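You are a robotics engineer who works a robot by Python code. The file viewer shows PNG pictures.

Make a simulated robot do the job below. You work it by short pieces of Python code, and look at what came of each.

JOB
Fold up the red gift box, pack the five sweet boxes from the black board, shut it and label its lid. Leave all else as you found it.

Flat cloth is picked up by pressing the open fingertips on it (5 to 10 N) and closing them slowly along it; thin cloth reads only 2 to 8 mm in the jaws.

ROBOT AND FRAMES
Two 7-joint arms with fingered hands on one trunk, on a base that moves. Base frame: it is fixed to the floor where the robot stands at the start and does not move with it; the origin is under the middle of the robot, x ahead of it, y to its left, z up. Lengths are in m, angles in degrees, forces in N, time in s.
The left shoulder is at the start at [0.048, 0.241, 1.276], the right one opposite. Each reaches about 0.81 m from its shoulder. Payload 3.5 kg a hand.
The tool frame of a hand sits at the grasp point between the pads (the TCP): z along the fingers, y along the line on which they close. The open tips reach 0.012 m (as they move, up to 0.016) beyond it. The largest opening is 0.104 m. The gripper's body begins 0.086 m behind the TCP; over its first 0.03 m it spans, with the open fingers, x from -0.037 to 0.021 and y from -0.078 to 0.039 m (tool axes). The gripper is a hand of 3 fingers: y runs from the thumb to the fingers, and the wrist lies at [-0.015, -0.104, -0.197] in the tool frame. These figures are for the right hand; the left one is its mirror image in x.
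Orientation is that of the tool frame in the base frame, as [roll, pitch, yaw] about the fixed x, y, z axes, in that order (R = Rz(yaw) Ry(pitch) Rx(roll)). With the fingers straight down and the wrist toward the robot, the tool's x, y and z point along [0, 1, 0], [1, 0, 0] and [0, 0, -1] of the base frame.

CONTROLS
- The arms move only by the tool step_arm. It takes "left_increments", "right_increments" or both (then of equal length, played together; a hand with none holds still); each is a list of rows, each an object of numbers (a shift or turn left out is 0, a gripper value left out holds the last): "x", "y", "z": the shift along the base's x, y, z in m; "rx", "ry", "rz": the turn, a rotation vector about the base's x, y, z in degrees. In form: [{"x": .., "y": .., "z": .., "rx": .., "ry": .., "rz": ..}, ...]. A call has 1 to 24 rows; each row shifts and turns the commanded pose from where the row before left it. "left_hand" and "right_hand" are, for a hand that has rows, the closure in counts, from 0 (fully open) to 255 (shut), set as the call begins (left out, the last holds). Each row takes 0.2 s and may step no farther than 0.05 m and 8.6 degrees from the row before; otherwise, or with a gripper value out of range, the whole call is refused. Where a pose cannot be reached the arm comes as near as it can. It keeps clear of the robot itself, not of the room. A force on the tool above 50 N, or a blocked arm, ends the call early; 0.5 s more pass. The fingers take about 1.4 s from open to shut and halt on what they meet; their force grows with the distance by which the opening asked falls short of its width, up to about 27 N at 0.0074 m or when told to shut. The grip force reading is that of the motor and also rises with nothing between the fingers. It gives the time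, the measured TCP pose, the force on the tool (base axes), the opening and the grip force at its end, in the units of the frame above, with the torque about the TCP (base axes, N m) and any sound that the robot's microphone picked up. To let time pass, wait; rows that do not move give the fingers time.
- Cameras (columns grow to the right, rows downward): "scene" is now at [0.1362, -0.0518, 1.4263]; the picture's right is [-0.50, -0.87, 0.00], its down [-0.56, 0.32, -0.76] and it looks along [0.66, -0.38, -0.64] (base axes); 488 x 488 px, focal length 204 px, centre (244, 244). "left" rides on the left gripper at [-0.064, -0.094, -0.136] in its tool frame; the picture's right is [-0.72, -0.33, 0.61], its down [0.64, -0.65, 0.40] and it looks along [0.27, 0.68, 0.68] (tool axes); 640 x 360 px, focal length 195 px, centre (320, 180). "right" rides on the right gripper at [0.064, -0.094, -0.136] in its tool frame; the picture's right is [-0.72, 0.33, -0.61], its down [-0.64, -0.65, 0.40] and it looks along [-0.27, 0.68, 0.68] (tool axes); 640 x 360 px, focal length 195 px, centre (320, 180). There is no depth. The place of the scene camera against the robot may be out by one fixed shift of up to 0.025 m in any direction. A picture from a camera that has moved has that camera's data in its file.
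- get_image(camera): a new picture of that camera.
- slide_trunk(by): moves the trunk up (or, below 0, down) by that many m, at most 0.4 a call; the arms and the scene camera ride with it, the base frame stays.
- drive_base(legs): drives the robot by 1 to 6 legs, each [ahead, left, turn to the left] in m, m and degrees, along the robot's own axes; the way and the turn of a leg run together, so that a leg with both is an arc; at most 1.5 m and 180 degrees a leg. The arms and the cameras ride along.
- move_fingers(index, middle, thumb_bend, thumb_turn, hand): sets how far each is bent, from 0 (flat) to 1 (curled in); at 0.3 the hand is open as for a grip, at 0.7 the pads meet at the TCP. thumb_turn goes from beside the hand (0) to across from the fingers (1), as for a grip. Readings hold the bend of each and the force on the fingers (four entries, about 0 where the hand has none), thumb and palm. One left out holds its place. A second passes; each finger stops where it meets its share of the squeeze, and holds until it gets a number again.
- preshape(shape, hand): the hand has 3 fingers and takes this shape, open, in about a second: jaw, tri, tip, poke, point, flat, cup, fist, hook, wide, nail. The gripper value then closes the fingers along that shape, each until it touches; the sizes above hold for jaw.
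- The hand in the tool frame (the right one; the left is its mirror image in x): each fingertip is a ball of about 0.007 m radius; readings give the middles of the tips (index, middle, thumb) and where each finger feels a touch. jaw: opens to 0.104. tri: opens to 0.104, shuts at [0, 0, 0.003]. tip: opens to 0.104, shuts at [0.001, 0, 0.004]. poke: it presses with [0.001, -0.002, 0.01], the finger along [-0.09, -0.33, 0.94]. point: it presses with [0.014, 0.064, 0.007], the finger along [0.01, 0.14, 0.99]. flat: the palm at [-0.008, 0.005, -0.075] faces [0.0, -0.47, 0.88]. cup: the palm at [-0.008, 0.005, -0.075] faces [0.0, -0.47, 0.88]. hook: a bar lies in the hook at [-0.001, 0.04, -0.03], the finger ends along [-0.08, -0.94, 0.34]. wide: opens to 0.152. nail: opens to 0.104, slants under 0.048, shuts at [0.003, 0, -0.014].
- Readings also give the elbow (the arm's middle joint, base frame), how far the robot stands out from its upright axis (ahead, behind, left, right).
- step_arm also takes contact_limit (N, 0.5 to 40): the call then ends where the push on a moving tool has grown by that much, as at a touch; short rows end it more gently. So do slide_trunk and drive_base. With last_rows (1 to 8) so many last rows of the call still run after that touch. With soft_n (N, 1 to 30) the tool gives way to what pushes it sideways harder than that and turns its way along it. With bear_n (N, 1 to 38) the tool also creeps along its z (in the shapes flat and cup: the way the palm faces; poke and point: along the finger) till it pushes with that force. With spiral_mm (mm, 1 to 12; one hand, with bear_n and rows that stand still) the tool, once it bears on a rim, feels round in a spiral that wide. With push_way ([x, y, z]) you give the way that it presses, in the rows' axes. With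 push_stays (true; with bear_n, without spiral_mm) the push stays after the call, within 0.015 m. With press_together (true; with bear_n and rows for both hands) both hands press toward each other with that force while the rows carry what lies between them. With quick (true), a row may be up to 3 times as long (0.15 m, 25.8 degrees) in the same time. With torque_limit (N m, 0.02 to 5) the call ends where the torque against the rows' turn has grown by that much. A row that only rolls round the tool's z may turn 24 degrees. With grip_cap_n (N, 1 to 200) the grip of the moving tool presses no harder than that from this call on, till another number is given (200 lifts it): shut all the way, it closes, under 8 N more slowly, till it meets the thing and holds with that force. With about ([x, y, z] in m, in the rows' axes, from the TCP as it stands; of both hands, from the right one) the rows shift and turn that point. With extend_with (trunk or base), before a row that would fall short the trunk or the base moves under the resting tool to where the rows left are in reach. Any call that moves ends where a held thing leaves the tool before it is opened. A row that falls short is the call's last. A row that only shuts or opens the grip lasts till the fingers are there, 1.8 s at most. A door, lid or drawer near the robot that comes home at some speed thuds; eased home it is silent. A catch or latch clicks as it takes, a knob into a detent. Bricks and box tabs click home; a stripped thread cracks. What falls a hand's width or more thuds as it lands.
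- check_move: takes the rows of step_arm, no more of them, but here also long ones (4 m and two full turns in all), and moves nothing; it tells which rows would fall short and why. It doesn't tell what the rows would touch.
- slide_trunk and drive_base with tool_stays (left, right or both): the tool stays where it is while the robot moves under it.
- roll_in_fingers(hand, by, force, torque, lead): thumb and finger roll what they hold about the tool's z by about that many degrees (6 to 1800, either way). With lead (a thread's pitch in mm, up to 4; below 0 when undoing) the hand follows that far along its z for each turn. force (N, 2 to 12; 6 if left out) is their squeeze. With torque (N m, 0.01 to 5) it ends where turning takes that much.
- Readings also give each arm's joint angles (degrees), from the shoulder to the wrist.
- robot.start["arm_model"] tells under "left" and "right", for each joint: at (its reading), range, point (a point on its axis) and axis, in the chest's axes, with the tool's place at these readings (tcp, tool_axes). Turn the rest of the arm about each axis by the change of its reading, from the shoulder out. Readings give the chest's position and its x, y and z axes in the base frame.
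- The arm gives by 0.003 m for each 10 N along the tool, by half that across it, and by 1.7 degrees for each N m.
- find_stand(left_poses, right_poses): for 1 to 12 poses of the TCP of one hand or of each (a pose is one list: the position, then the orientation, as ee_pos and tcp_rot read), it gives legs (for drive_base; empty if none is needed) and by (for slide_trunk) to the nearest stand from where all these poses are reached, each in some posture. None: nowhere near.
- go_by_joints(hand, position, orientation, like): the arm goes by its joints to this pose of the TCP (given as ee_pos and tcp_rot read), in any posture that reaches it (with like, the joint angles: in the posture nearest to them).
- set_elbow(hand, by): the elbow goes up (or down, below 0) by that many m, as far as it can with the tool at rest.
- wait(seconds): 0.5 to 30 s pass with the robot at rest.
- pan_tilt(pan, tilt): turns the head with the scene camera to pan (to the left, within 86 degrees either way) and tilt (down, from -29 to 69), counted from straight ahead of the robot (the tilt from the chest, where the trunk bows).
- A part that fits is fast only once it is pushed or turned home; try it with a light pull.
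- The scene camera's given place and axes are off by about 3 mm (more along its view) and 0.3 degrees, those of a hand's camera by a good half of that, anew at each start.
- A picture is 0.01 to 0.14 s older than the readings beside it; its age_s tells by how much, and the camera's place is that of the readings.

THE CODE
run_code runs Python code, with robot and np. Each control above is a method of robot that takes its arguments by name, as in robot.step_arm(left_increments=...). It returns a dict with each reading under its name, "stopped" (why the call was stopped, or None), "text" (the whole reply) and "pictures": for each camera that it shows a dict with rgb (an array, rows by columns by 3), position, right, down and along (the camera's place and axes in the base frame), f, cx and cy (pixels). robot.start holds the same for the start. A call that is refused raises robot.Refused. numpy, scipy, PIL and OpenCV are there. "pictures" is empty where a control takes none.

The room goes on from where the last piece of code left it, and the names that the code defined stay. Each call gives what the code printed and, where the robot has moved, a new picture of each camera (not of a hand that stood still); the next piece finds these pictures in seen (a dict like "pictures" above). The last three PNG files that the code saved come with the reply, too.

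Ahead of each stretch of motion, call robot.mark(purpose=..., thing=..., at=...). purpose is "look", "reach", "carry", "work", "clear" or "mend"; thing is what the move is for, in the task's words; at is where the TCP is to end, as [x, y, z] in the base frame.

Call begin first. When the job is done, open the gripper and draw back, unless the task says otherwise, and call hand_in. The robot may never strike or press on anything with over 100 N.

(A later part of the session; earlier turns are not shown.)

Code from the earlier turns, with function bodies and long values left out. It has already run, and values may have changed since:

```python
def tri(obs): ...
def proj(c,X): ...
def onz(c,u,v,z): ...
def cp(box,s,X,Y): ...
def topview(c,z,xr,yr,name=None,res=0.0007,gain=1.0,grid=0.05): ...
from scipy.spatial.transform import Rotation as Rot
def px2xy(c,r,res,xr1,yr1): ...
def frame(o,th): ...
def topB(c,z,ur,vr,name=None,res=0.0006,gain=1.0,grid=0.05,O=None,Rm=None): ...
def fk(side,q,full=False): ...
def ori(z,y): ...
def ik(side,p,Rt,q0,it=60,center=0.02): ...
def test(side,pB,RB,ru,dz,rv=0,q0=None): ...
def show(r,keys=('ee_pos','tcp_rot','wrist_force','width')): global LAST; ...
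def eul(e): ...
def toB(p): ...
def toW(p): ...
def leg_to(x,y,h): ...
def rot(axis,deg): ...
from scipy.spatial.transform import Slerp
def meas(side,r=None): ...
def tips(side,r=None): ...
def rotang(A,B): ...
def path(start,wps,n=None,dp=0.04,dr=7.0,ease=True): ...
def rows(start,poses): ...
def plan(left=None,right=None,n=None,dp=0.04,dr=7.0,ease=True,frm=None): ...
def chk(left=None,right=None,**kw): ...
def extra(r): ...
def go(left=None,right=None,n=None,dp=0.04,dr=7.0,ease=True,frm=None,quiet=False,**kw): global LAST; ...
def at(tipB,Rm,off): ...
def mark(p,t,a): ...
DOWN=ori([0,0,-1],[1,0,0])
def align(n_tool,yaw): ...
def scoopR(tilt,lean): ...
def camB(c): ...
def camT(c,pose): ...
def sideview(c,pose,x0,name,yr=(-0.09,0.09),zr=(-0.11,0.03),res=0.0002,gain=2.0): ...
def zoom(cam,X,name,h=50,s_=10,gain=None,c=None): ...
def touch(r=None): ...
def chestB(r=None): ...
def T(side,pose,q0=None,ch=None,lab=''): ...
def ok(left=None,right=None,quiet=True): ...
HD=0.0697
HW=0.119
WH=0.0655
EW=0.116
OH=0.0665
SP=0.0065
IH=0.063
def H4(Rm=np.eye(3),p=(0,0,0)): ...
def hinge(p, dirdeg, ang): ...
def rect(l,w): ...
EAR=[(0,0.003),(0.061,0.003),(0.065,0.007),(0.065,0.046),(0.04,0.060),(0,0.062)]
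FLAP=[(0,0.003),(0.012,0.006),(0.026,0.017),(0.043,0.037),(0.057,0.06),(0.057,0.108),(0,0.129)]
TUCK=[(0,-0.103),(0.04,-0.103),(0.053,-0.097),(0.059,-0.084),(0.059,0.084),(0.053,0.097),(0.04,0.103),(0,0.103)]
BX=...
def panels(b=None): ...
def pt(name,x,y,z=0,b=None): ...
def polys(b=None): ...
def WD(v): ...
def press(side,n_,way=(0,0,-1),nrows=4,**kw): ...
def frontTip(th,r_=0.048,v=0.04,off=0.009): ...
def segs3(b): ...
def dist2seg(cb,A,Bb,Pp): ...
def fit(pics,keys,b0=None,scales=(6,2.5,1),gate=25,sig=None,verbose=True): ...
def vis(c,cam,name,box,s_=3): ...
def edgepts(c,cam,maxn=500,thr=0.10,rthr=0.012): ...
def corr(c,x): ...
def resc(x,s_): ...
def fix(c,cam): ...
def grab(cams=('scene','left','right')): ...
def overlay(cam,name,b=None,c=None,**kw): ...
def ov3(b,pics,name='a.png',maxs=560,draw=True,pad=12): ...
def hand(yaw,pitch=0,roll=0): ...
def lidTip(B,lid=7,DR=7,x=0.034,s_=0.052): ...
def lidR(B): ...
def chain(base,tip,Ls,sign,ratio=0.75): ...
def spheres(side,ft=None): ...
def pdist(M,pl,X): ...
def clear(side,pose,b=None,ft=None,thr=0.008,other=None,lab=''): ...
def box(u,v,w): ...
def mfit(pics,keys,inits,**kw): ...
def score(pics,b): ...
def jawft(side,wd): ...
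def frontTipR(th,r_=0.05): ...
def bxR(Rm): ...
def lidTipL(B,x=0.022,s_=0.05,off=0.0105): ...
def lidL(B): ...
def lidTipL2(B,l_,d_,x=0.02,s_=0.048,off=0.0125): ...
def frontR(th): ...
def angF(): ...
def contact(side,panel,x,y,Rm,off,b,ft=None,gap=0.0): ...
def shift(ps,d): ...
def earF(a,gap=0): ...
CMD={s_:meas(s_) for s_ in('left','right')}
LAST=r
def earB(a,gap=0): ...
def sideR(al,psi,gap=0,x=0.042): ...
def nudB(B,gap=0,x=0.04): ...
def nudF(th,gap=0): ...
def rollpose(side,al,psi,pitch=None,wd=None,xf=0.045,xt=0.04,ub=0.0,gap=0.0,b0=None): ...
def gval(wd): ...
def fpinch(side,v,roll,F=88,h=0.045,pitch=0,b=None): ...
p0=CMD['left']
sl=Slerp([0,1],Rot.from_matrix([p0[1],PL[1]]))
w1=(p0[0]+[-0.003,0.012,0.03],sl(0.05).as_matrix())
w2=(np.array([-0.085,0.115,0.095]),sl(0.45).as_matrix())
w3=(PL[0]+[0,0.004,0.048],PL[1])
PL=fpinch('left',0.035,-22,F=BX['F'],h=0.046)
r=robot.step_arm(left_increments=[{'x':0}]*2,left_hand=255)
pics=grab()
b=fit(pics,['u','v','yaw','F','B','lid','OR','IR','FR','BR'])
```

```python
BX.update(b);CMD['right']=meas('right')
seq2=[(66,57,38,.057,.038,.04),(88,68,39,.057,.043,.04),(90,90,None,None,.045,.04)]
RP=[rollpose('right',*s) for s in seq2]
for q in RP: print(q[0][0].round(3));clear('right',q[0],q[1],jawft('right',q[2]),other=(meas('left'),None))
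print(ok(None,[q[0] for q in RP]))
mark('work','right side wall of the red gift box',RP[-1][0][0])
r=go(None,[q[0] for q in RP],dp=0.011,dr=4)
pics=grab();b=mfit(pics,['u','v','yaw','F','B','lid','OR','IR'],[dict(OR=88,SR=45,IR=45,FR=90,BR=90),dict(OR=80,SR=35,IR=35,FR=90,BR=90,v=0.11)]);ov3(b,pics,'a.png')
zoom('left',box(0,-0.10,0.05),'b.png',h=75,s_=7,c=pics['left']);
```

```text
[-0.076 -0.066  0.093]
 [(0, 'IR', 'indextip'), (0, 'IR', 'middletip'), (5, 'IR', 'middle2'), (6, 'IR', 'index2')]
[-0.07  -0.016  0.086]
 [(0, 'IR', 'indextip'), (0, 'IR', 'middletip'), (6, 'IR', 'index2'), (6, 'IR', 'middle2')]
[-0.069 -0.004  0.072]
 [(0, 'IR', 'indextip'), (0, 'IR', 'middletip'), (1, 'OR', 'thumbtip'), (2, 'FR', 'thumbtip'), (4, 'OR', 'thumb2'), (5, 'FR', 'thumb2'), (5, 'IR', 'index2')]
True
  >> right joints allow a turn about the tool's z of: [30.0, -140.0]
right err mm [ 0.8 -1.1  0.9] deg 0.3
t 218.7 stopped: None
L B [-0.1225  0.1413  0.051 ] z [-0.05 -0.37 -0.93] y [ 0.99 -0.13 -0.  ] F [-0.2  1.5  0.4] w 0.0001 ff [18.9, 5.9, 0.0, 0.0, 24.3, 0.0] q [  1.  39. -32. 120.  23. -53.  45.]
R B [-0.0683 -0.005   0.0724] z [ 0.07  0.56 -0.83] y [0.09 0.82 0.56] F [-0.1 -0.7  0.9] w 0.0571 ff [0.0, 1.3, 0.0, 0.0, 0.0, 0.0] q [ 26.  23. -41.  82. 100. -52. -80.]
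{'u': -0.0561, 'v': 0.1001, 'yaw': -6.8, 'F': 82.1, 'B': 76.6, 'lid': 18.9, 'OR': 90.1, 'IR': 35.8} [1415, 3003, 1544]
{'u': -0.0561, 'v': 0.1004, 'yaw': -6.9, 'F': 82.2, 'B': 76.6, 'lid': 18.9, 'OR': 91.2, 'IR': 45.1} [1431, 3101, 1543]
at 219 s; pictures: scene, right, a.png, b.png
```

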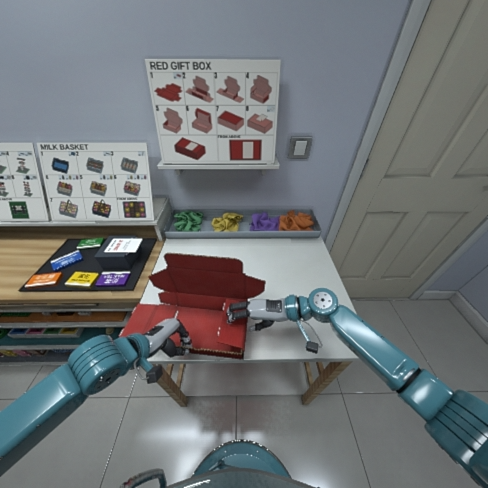

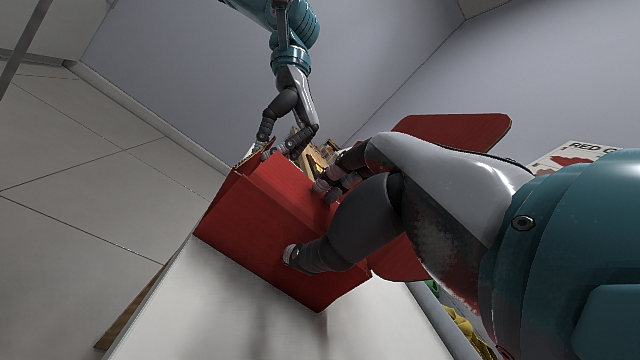

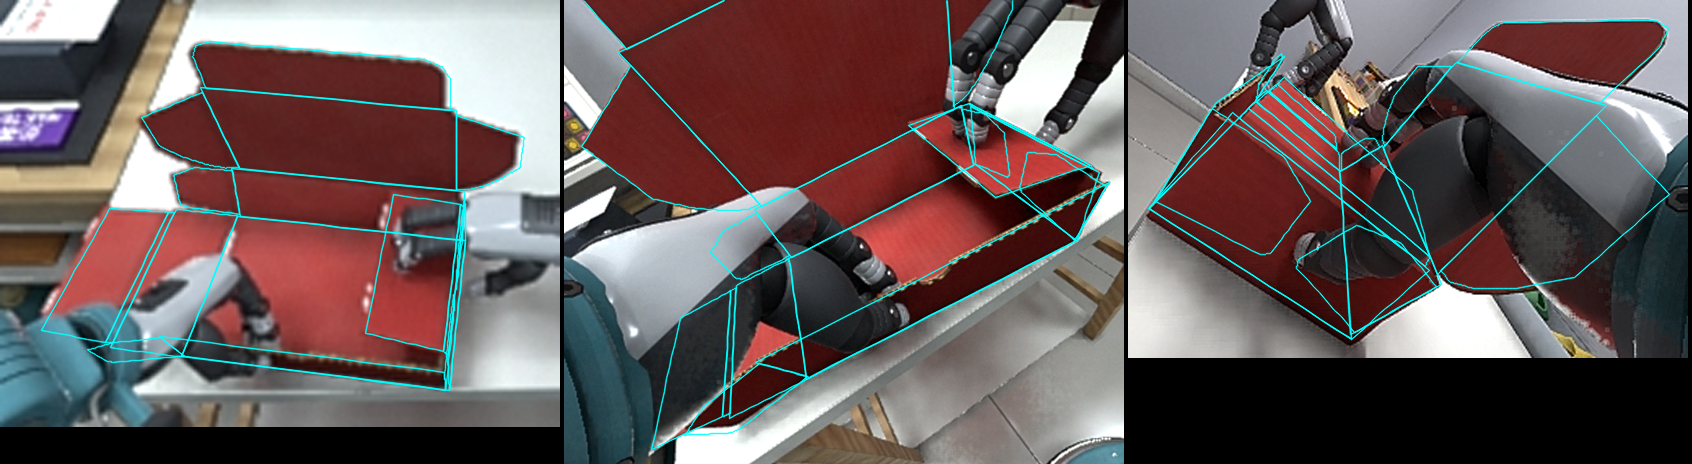

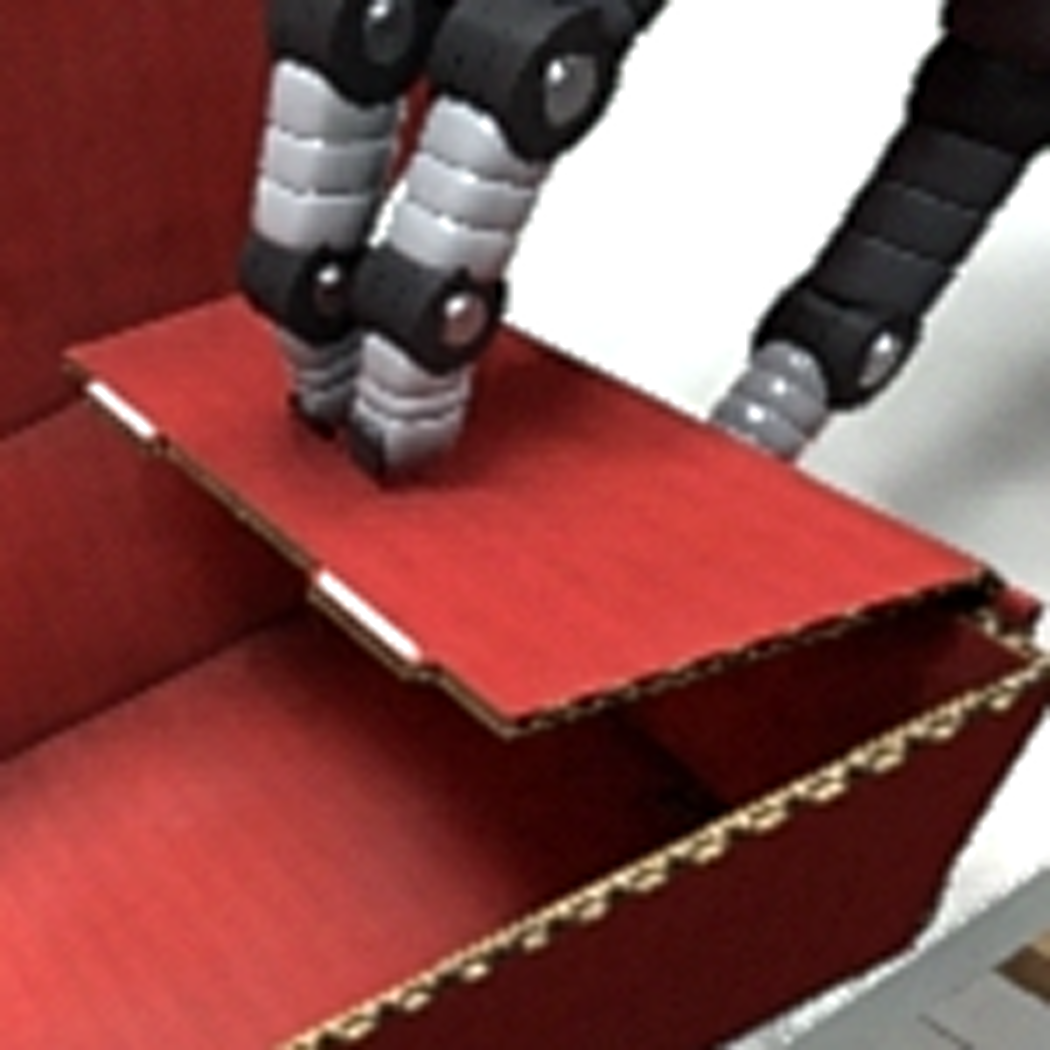

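```python
BX.update(b);BX.update(OR=90)
mark('work','right inner wall of the red gift box',rollpose('right',90,178,None,None,.045,.024)[0][0])
for s in [(90,115,None,None,.045,.036),(90,140,None,None,.045,.032),(90,160,None,None,.045,.028)]:
    ps,bb,wd,pi=rollpose('right',*s)
    r=go(None,[ps],n=3,right_hand=gval(wd),quiet=True);show(r)
    if r['stopped'] or np.linalg.norm(r['right_wrist_force'])>9: break
pics=grab();b=fit(pics,['u','v','yaw','F','B','lid','OR','IR'],dict(bb,SR=80,IR=s[1]-80));ov3(b,pics,'a.png')
zoom('left',box(0,-0.10,0.04),'b.png',h=70,s_=7,c=pics['left']);
```

```text
>> right joints allow a turn about the tool's z of: [80.0, -150.0]
t 219.8 stopped: None
L B [-0.1241  0.1407  0.0506] z [-0.05 -0.37 -0.93] y [ 0.99 -0.13 -0.  ] F [0.1 1.7 1.1] w 0.0001 ff [19.9, 5.6, 0.0, 0.0, 25.8, 0.1] q [  1.  39. -32. 120.  23. -53.  45.]
R B [-0.0716 -0.0013  0.0627] z [ 0.05  0.36 -0.93] y [0.12 0.92 0.36] F [0.8 0.7 3.1] w 0.0514 ff [0.0, 2.4, 0.0, 0.1, 0.1, 0.1] q [ 33.  25. -51.  87.  84. -48. -60.]
  >> right joints allow a turn about the tool's z of: [90.0, -140.0]
t 221.0 stopped: None
L B [-0.124   0.1405  0.0507] z [-0.05 -0.37 -0.93] y [ 0.99 -0.13 -0.  ] F [1.4 0.5 0.1] w 0.0001 ff [19.8, 5.7, 0.1, 0.0, 25.3, 0.0] q [  1.  39. -32. 120.  23. -53.  45.]
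R B [-0.0712 -0.0033  0.0517] z [ 0.03  0.16 -0.99] y [0.12 0.98 0.16] F [-0.3  0.7  4.7] w 0.0403 ff [4.3, 0.2, 0.1, 0.1, 0.3, 0.0] q [ 38.  23. -57.  88.  70. -54. -44.]
  >> right joints allow a turn about the tool's z of: [100.0, -130.0]
  >> stopped in row 3 (right hand): the held thing left the tool; the commanded pose is now the measured one
t 222.0 stopped: stopped in row 3 (right hand): the held thing left the tool; the commanded pose is now the measured one
L B [-0.1239  0.1404  0.0507] z [-0.05 -0.37 -0.93] y [ 0.99 -0.13 -0.  ] F [ 0.6 -0.7  0.4] w 0.0001 ff [19.8, 5.9, 0.0, 0.0, 25.2, 0.0] q [  1.  39. -32. 120.  23. -53.  45.]
R B [-0.072  -0.0039  0.0498] z [ 0.01  0.08 -1.  ] y [0.13 0.99 0.08] F [0.8 0.3 2.8] w 0.0379 ff [2.8, 0.0, 0.1, 0.0, 0.9, 0.1] q [ 40.  22. -59.  88.  66. -57. -39.]
{'u': -0.0573, 'v': 0.0987, 'yaw': -6.2, 'F': 84.2, 'B': 77.4, 'lid': 18.8, 'OR': 91.4, 'IR': 67.5} inl [0.61, 0.36, 0.47] cost 1148.3
at 222 s; pictures: scene, right, a.png, b.png
```

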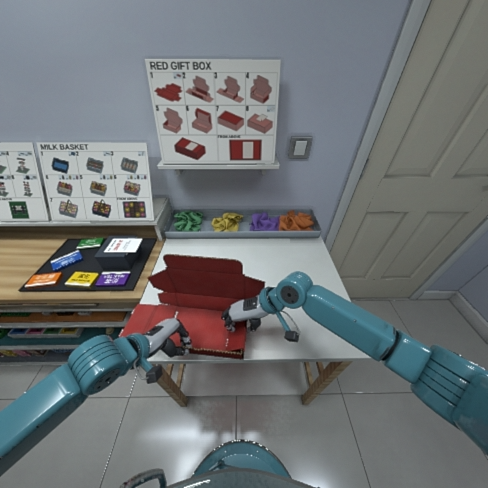

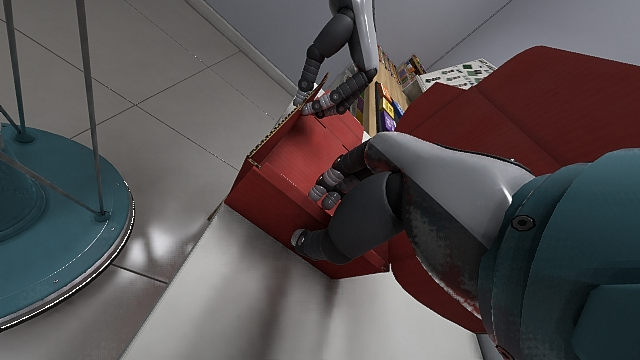

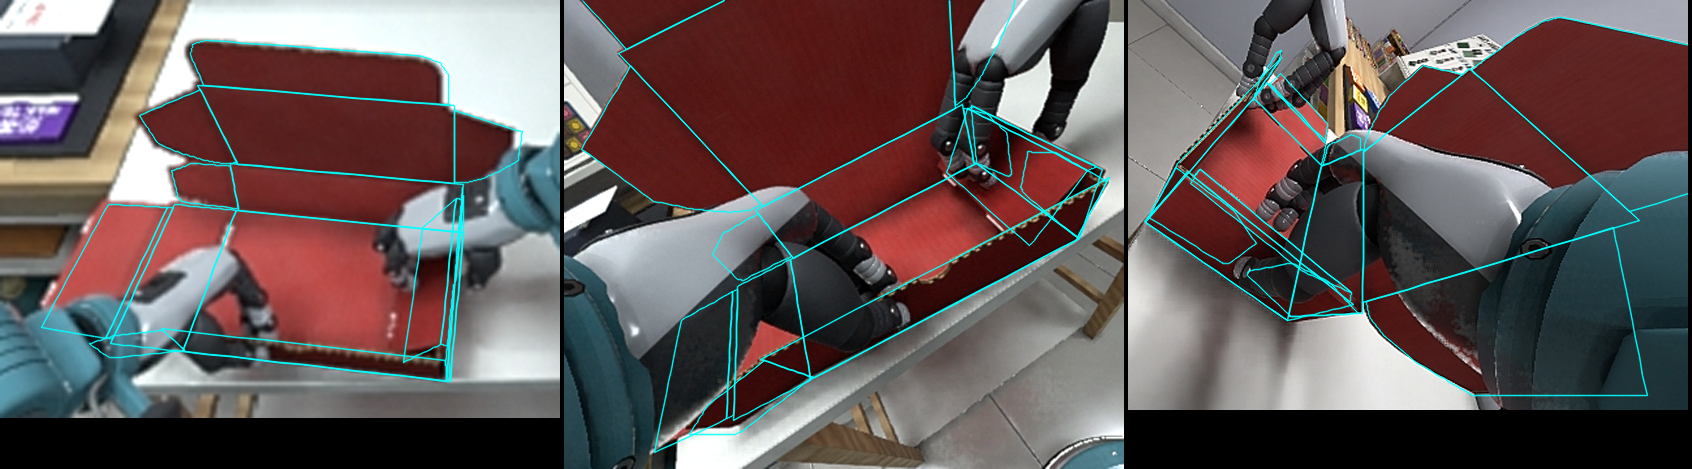

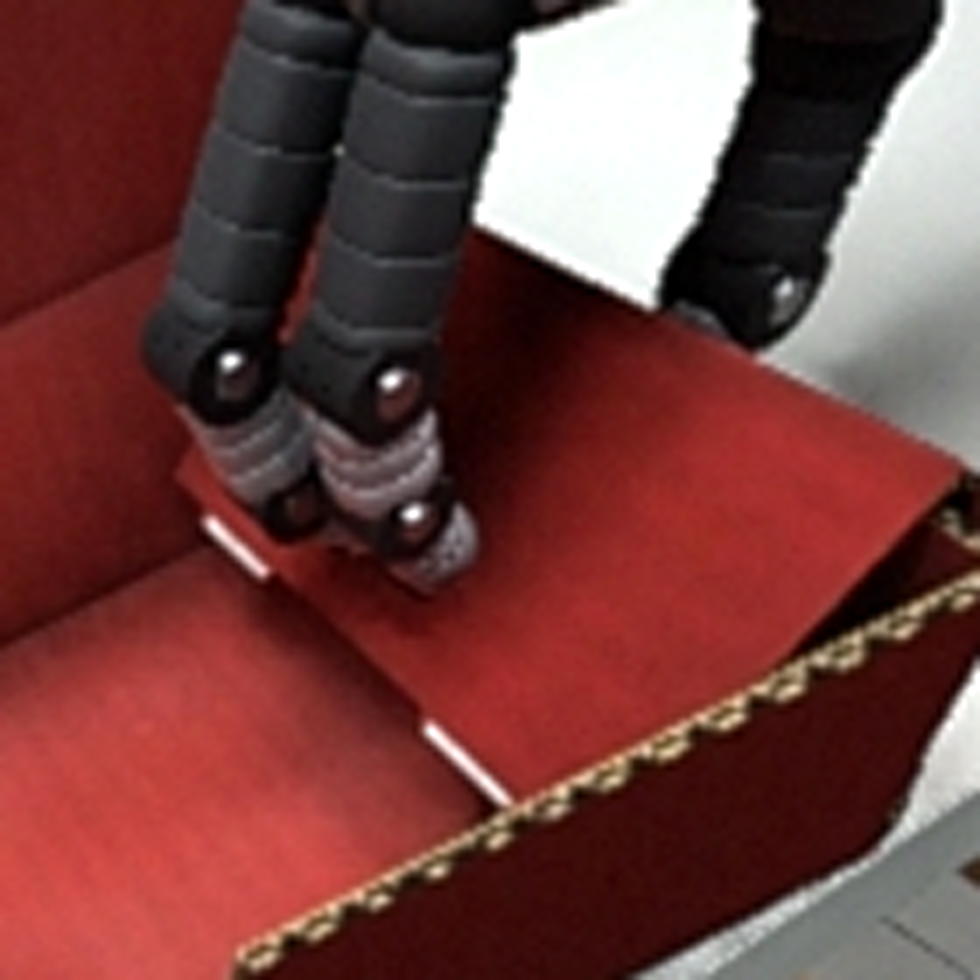

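```python
print('\n'.join(l for l in LAST['text'].split('\n') if l.startswith('right')))
b=mfit(pics,['u','v','yaw','F','B','OR','IR'],[dict(b,SR=60,IR=70),dict(b,SR=65,IR=60),dict(b,SR=70,IR=68)]);ov3(b,pics,'a.png')
zoom('right',box(0,-0.10,0.04),'b.png',h=90,s_=6,c=pics['right']);
print(tips('right'))
```

```text
right_ee_pos: [0.4912, -0.3729, 0.8478]
right_tcp_rot: [175.4, 0.2, 178.7]
right_wrist_force: [0.8, 0.4, 2.8]
right_wrist_torque: [0.01, -0.03, 0.01]
right_width: 0.0379
right_finger_force: 5.1
right_shape: jaw
right_bend: [0.57, 0.55, 0.57, 1.0]
right_finger forces: [2.8, 0.0, 0.1, 0.0, 0.9, 0.1]
right_fingertips: [[0.0059, 0.0236, 0.0035], [-0.0107, 0.0269, 0.0025], [0.0001, -0.0226, 0.0015]]
right_touch: [[0.0058, 0.0199, 0.0065], -, [-0.0006, -0.0149, 0.0027]]
right_joint angles: [40.5, 21.9, -58.7, 88.0, 65.7, -56.8, -38.9]
right_elbow: [0.3343, -0.7139, 1.0504]
right joints allow a turn about the tool's z of: [100.0, -130.0]
{'u': -0.0573, 'v': 0.0988, 'yaw': -6.2, 'F': 84.1, 'B': 77.4, 'OR': 88.2, 'IR': 69.3} [1128, 2740, 2586]
{'u': -0.0573, 'v': 0.0988, 'yaw': -6.2, 'F': 84.1, 'B': 77.4, 'OR': 87.6, 'IR': 64.4} [1128, 2762, 2651]
{'u': -0.0573, 'v': 0.0987, 'yaw': -6.2, 'F': 84.1, 'B': 77.4, 'OR': 90.7, 'IR': 67.4} [1105, 2764, 2547]
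[[-0.0748  0.0205  0.0482]
 [-0.0579  0.0215  0.0495]
 [-0.0749 -0.0261  0.0465]]
at 222 s; pictures: a.png, b.png
```

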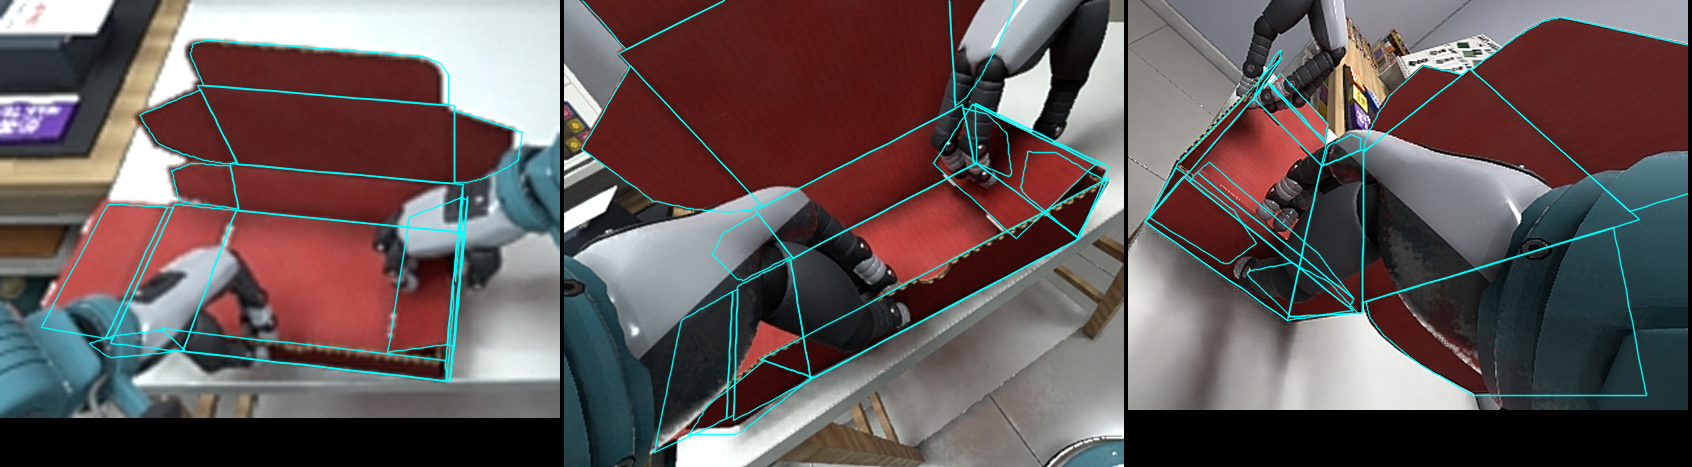

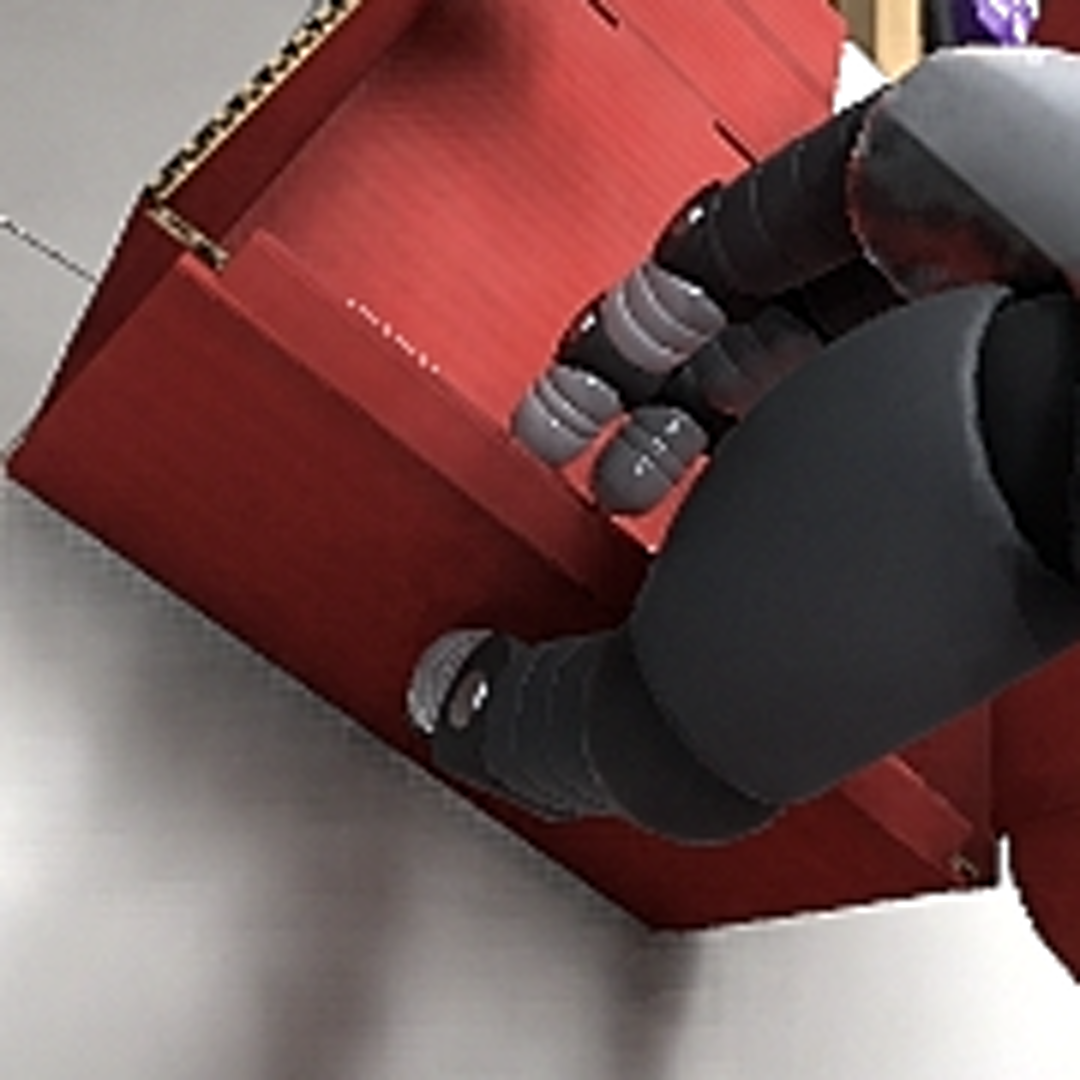

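```python
BX.update(b);BX.update(OR=90);CMD['right']=meas('right')
for s,g in [((90,158,None,None,.047,.028),205),((90,176,None,None,.047,.022),240)]:
    ps,bb,wd,pi=rollpose('right',*s,ub=0.0);print(ps[0])
    r=go(None,[ps],n=4,right_hand=g,quiet=True);show(r);touch(r)
    if r['stopped'] or np.linalg.norm(r['right_wrist_force'])>12: break
pics=grab();b=fit(pics,['u','v','yaw','F','B','lid','OR','IR'],dict(bb,SR=80,IR=s[1]-88));ov3(b,pics,'a.png')
zoom('left',box(0,-0.10,0.04),'b.png',h=70,s_=7,c=pics['left']);
```

```text
[-0.0714 -0.0074  0.0392]
  >> right joints allow a turn about the tool's z of: [100.0, -80.0]
t 223.4 stopped: None
L B [-0.1242  0.1404  0.0507] z [-0.05 -0.37 -0.93] y [ 0.99 -0.13  0.  ] F [-0.1  0.9 -0.1] w 0.0001 ff [19.2, 5.6, 0.0, 0.0, 24.8, 0.0] q [  1.  39. -32. 120.  23. -53.  45.]
R B [-0.0712 -0.0059  0.044 ] z [ 0.01 -0.   -1.  ] y [ 0.11  0.99 -0.  ] F [-0.1  3.6 13. ] w 0.0337 ff [8.5, 2.5, 0.0, 0.1, 2.4, 0.0] q [ 43.  20. -61.  86.  63. -60. -37.]
['left_touch: [[-0.0065, -0.0007, 0.0035], [0.0119, -0.0007, 0.0043], [0.0006, -0.0041, 0.0012]]', 'right_touch: [[0.0055, 0.0191, 0.0066], [-0.0123, 0.0209, 0.0097], [-0.0001, -0.0142, 0.0019]]']
{'u': -0.0578, 'v': 0.0991, 'yaw': -6.0, 'F': 84.6, 'B': 76.8, 'lid': 19.6, 'OR': 97.0, 'IR': 69.9} inl [0.61, 0.41, 0.39] cost 1052.7
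at 223 s; pictures: scene, right, a.png, b.png
```

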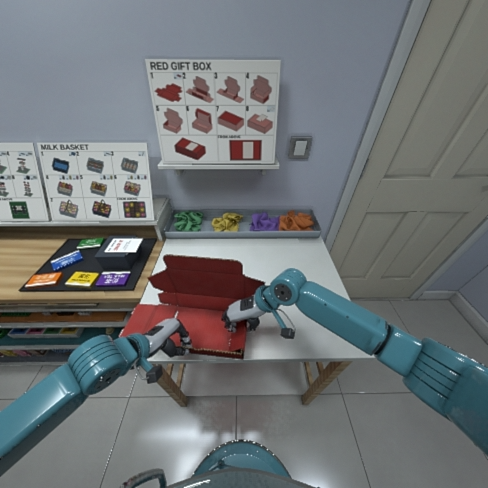

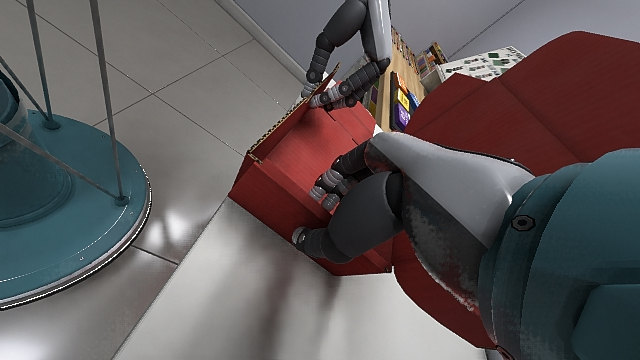

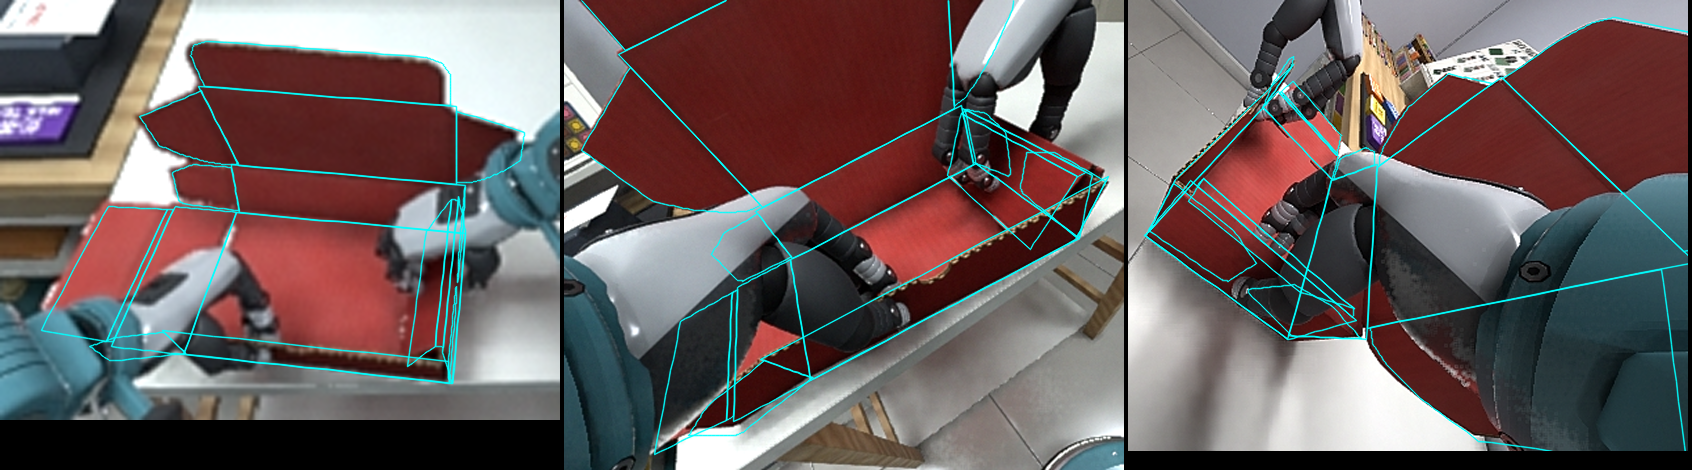

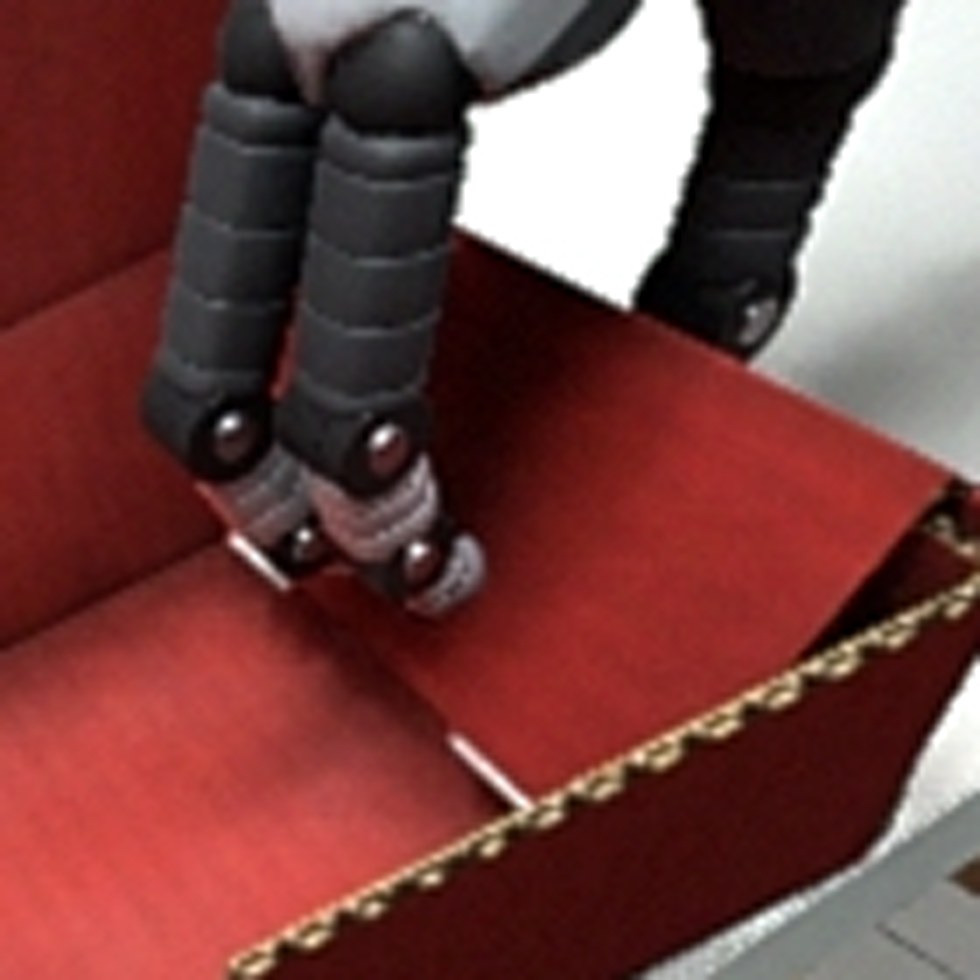

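```python
print(EAR,FLAP,TUCK,WH,EW,HD,HW,OH,SP,IH)
b=fit(pics,['u','v','yaw','F','B','lid','OR','SR','IR'],dict(b,OR=88,SR=68,IR=70))
Mi=np.linalg.inv(panels(b)['base'][0])
for k in('FR','BR','SR','IR'):
    print(k,((polys(b)[k]@Mi[:3,:3].T+Mi[:3,3])*1000).round(1).tolist())
ov3(b,pics,'a.png')
zoom('right',box(0.06,-0.12,0.06),'b.png',h=45,s_=12,c=pics['right'],gain=2.5);
zoom('right',box(-0.06,-0.12,0.06),'c.png',h=40,s_=12,c=pics['right'],gain=2.5);
```

```text
[(0, 0.003), (0.061, 0.003), (0.065, 0.007), (0.065, 0.046), (0.04, 0.06), (0, 0.062)] [(0, 0.003), (0.012, 0.006), (0.026, 0.017), (0.043, 0.037), (0.057, 0.06), (0.057, 0.108), (0, 0.129)] [(0, -0.103), (0.04, -0.103), (0.053, -0.097), (0.059, -0.084), (0.059, 0.084), (0.053, 0.097), (0.04, 0.103), (0, 0.103)] 0.0655 0.116 0.0697 0.119 0.0665 0.0065 0.063
{'u': -0.0578, 'v': 0.0993, 'yaw': -6.0, 'F': 84.6, 'B': 76.6, 'lid': 19.9, 'OR': 89.3, 'SR': 38.8, 'IR': 91.3} inl [0.59, 0.42, 0.39] cost 1064.7
FR [[-70.0, -116.0, 3.0], [-9.3, -116.0, 8.8], [-5.7, -116.0, 13.1], [-9.4, -116.0, 52.0], [-35.6, -116.0, 63.5], [-75.6, -116.0, 61.7]]
BR [[70.4, -116.0, 2.9], [11.1, -116.0, 17.0], [8.1, -116.0, 21.9], [17.1, -116.0, 59.8], [44.7, -116.0, 67.6], [84.1, -116.0, 60.3]]
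SR [[-66.0, -119.8, 66.5], [-66.0, -115.8, 71.6], [66.0, -115.8, 71.6], [66.0, -119.8, 66.5]]
IR [[-66.0, -115.8, 71.6], [-63.0, -67.1, 31.7], [63.0, -67.1, 31.7], [66.0, -115.8, 71.6]]
at 223 s; pictures: a.png, b.png, c.png
```

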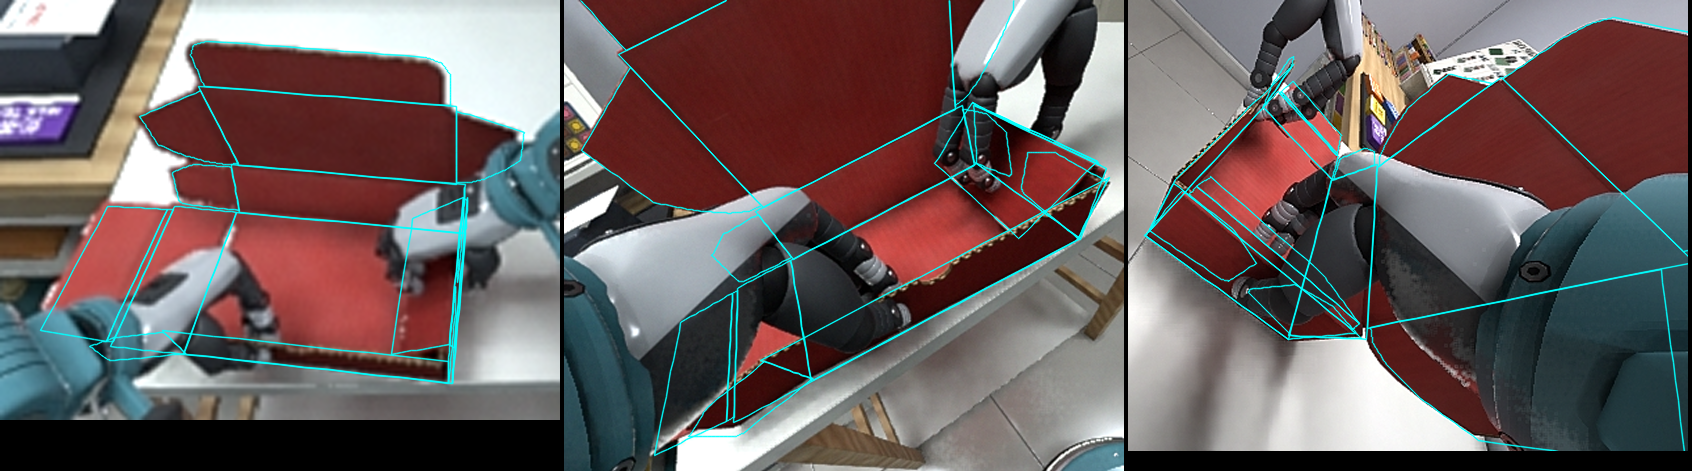

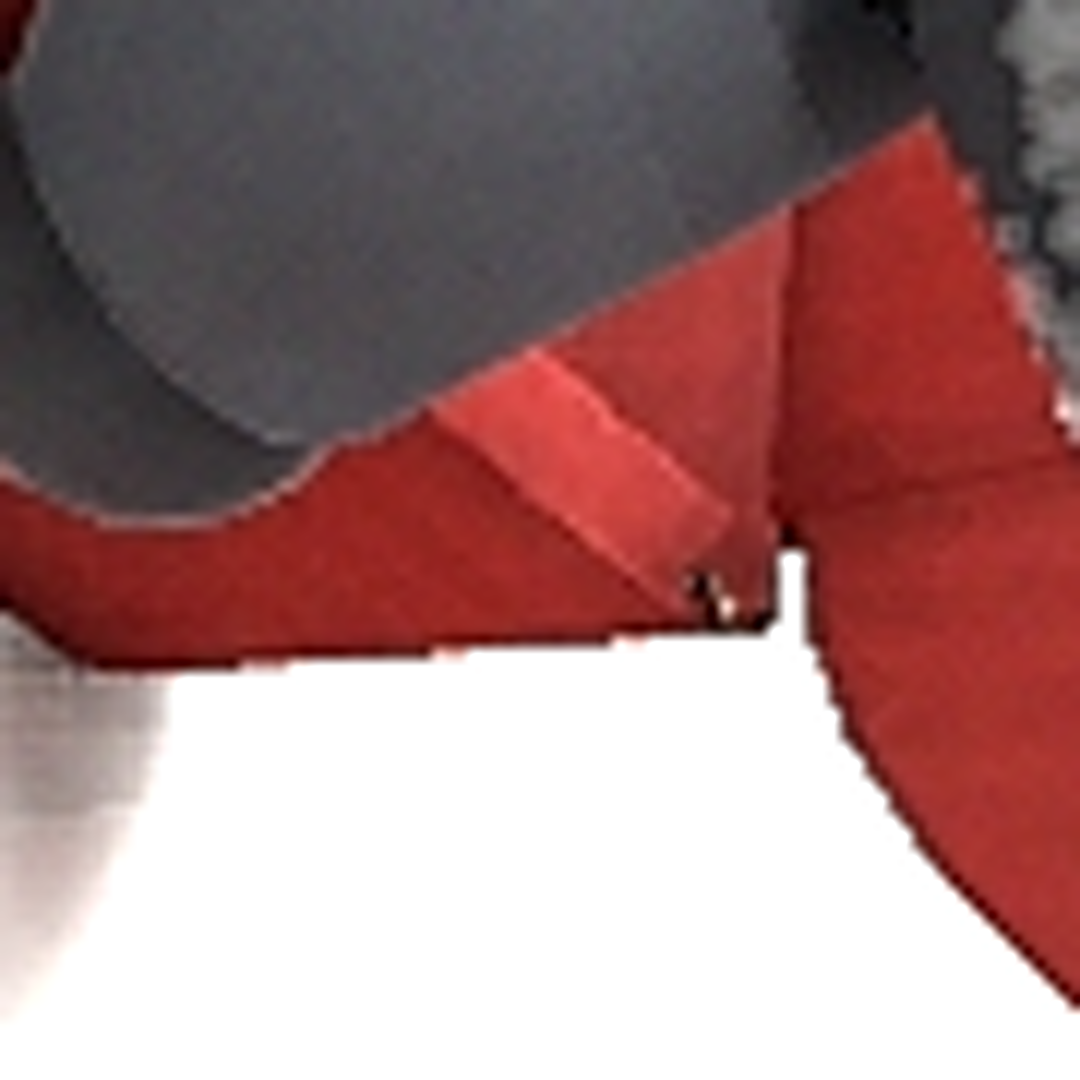

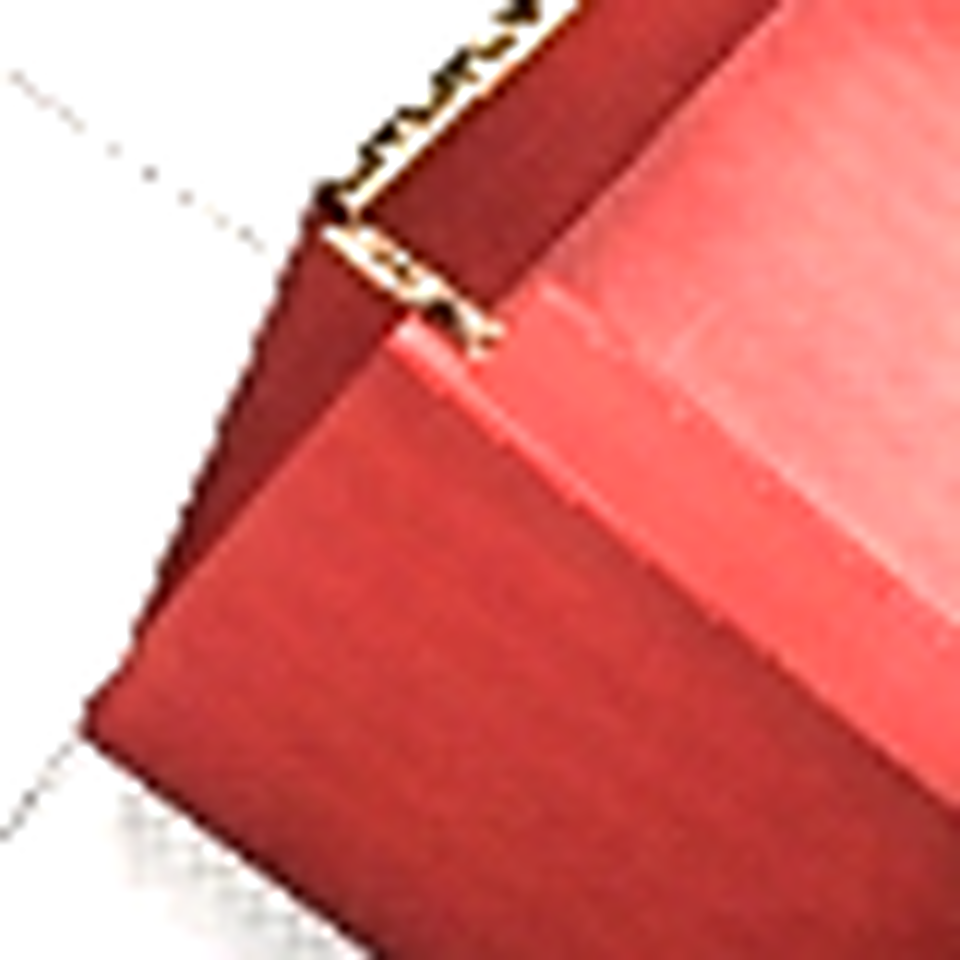

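```python
BX.update(b)
def rollp(side,psi,lean=0,xf=0.045,xt=0.034,ub=0.0,S=None,of=0.0075,ot=0.0088,b0=None,al=90):
    k='R' if side=='right' else 'L';sg=1 if side=='right' else -1
    S=min(psi/2,90) if S is None else S
    bb=dict(BX if b0 is None else b0);bb.update({'O'+k:al,'S'+k:S,'I'+k:psi-S})
    f=pt('I'+k,xf,sg*ub,-of,bb);t=pt('O'+k,xt,sg*ub,-ot,bb)
    d=(f-t)@rot([0,0,1],bb['yaw']);pitch=np.degrees(np.arctan2(d[2],sg*d[1]));wd=np.linalg.norm(d)-0.015
    Rm=rot([0,0,1],bb['yaw'])@rot([0,1,0],-lean)@hand(sg*90,pitch);ft=jawft(side,wd)
    return at(f,Rm,ft[0]),bb,wd,pitch
Mi=np.linalg.inv(panels(BX)['base'][0]);print((tips('right')@Mi[:3,:3].T+Mi[:3,3]).round(4))
Mi2=np.linalg.inv(panels(BX)['IR'][0]);print((tips('right')@Mi2[:3,:3].T+Mi2[:3,3]).round(4))
bp=dict(BX,B=87,lid=29)
for psi,S,xt in((115,42,0.036),(140,62,0.033),(160,76,0.028),(178,88,0.024)):
    ps,bb,wd,pi=rollp('right',psi,22,0.043,xt,-0.01,S,b0=bp);print(psi,ps[0],round(wd,3),round(pi));T('right',ps)
    clear('right',ps,bb,jawft('right',wd),thr=0.02)
def tuckp(b,v,roll=-35,x=0.04,pitch=0): 
    return (pt('T',x,v,0,b),rot([0,0,1],b['yaw'])@rot([0,1,0],-pitch)@rot([1,0,0],roll)@DOWN)
for bq,pi in((BX,10),(bp,25)):
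  for roll in(-25,-45):
    ps=tuckp(bq,0.04,roll,pitch=pi);T('left',ps,lab=str(ps[0].round(3)));clear('left',ps,bq,jawft('left',0.035),thr=0.02,other=(rollp('right',140,22,0.043,.033,-0.01,62)[0],jawft('right',0.035)))
```

```text
[[-0.0083 -0.0841  0.0372]
 [ 0.0086 -0.0823  0.0374]
 [-0.0033 -0.1267  0.0381]]
[[ 0.0463 -0.0083  0.0066]
 [ 0.0476  0.0086  0.0053]
 [ 0.0128 -0.0033  0.0329]]
115 [-0.0715 -0.0031  0.0626] 0.045 23
 [ 30.  31. -57.  97.  77. -31. -70.] e 0.0 0.0 margin 47 elbow [-0.31 -0.38  0.24] wrist [-0.14 -0.17  0.19]
 [(-2, 'IR', 'indextip'), (-1, 'OR', 'thumbtip'), (2, 'IR', 'index2'), (2, 'OR', 'thumb2'), (3, 'BR', 'thumbtip'), (4, 'IR', 'middletip'), (6, 'BR', 'thumb2')]
140 [-0.0745 -0.0043  0.0511] 0.034 10
 [ 32.  28. -61. 101.  46. -41. -40.] e 0.0 0.0 margin 43 elbow [-0.3  -0.36  0.24] wrist [-0.15 -0.13  0.21]
 [(-2, 'IR', 'indextip'), (-1, 'OR', 'thumbtip'), (0, 'OR', 'thumb2'), (2, 'IR', 'index2'), (2, 'IR', 'middletip'), (4, 'FR', 'thumb2'), (4, 'FR', 'thumbtip')]
160 [-0.0757 -0.0087  0.0417] 0.022 3
 [ 33.  27. -63. 102.  37. -47. -32.] e 0.0 0.0 margin 42 elbow [-0.3  -0.35  0.24] wrist [-0.16 -0.12  0.22]
 [(-2, 'IR', 'indextip'), (-1, 'OR', 'thumbtip'), (0, 'IR', 'middletip'), (0, 'OR', 'thumb2'), (1, 'IR', 'index2'), (3, 'FR', 'thumb2'), (3, 'FR', 'thumbtip')]
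178 [-0.0761 -0.0146  0.0349] 0.009 0
 [ 34.  26. -64. 101.  34. -49. -29.] e 0.0 0.0 margin 43 elbow [-0.29 -0.35  0.24] wrist [-0.16 -0.11  0.22]
 [(-2, 'IR', 'indextip'), (-1, 'IR', 'middletip'), (-1, 'OR', 'thumbtip'), (0, 'IR', 'index2'), (0, 'OR', 'thumb2'), (2, 'FR', 'thumbtip'), (2, 'IR', 'middle2')]
[0.013 0.132 0.242] [ 35.  38. -31. 119.  40. -67.  48.] e 0.0 0.0 margin 25 elbow [-0.3   0.42  0.28] wrist [-0.11  0.23  0.4 ]
 [(15, 'T', 'index2'), (16, 'T', 'index1'), (16, 'T', 'indextip'), (17, 'T', 'middletip'), (17, 'T', 'thumb2'), (17, 'T', 'thumbtip'), (18, 'T', 'middle2')]
[0.013 0.132 0.242] [ 28.  42. -26. 112.  62. -48.  39.] e 0.0 0.0 margin 32 elbow [-0.33  0.43  0.27] wrist [-0.1   0.28  0.36]
 [(15, 'T', 'index2'), (15, 'T', 'indextip'), (16, 'T', 'index1'), (17, 'T', 'middletip'), (17, 'T', 'thumb2'), (17, 'T', 'thumbtip'), (18, 'T', 'middle2')]
[-0.056  0.139  0.228] [  7.  42. -22. 136.  20. -51.  49.] e 0.0 0.0 margin 8 elbow [-0.4   0.44  0.25] wrist [-0.22  0.24  0.35]
 [(15, 'T', 'indextip'), (16, 'T', 'index2'), (16, 'T', 'middletip'), (17, 'T', 'index1'), (17, 'T', 'thumbtip'), (18, 'T', 'middle2'), (18, 'T', 'thumb2')]
[-0.056  0.139  0.228] [  6.  52. -23. 126.  49. -22.  41.] e 0.0 0.0 margin 18 elbow [-0.41  0.47  0.29] wrist [-0.19  0.29  0.31]
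 [(15, 'T', 'indextip'), (16, 'T', 'index2'), (16, 'T', 'middletip'), (17, 'T', 'index1'), (18, 'T', 'middle2'), (18, 'T', 'thumb1'), (18, 'T', 'thumb2')]
at 223 s; pictures: none, as the robot has not moved
```

```python
ps,bb,wd,pi=rollp('right',122,22,0.044,0.036,-0.009,42);print(ps[0],wd,pi,gval(wd))
mark('mend','right inner wall of the red gift box',ps[0])
r=go(None,[ps],n=5,right_hand=gval(wd),quiet=True);show(r);touch(r)
pics=grab();b=fit(pics,['u','v','yaw','F','B','lid','OR','IR'],bb);ov3(b,pics,'a.png')
```

```text
[-0.0716 -0.0027  0.0597] 0.04245517788281032 18.651028640841442 151
  >> right joints allow a turn about the tool's z of: [60.0, -240.0]
t 225.9 stopped: None
L B [-0.1239  0.1408  0.0509] z [-0.05 -0.37 -0.93] y [ 0.99 -0.13 -0.  ] F [0.3 1.7 0.4] w 0.0001 ff [19.4, 5.8, 0.0, 0.1, 25.1, 0.0] q [  1.  39. -32. 121.  23. -53.  45.]
R B [-0.0696 -0.0031  0.0589] z [ 0.39  0.28 -0.88] y [-0.02  0.96  0.29] F [-0.6 -2.2 -1.1] w 0.0411 ff [1.3, 0.0, 0.0, 0.0, 2.5, 0.0] q [ 31.  30. -58.  98.  64. -34. -57.]
['left_touch: [[-0.0056, -0.0015, 0.0048], [0.012, -0.0004, 0.0041], [0.0002, -0.0041, 0.0024]]', 'right_touch: [[0.0073, 0.0222, 0.0066], -, [0.0002, -0.0204, 0.0043]]']
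{'u': -0.0561, 'v': 0.1009, 'yaw': -6.6, 'F': 82.0, 'B': 78.1, 'lid': 18.4, 'OR': 98.8, 'IR': 78.6} inl [0.83, 0.46, 0.44] cost 932.5
at 226 s; pictures: scene, right, a.png
```

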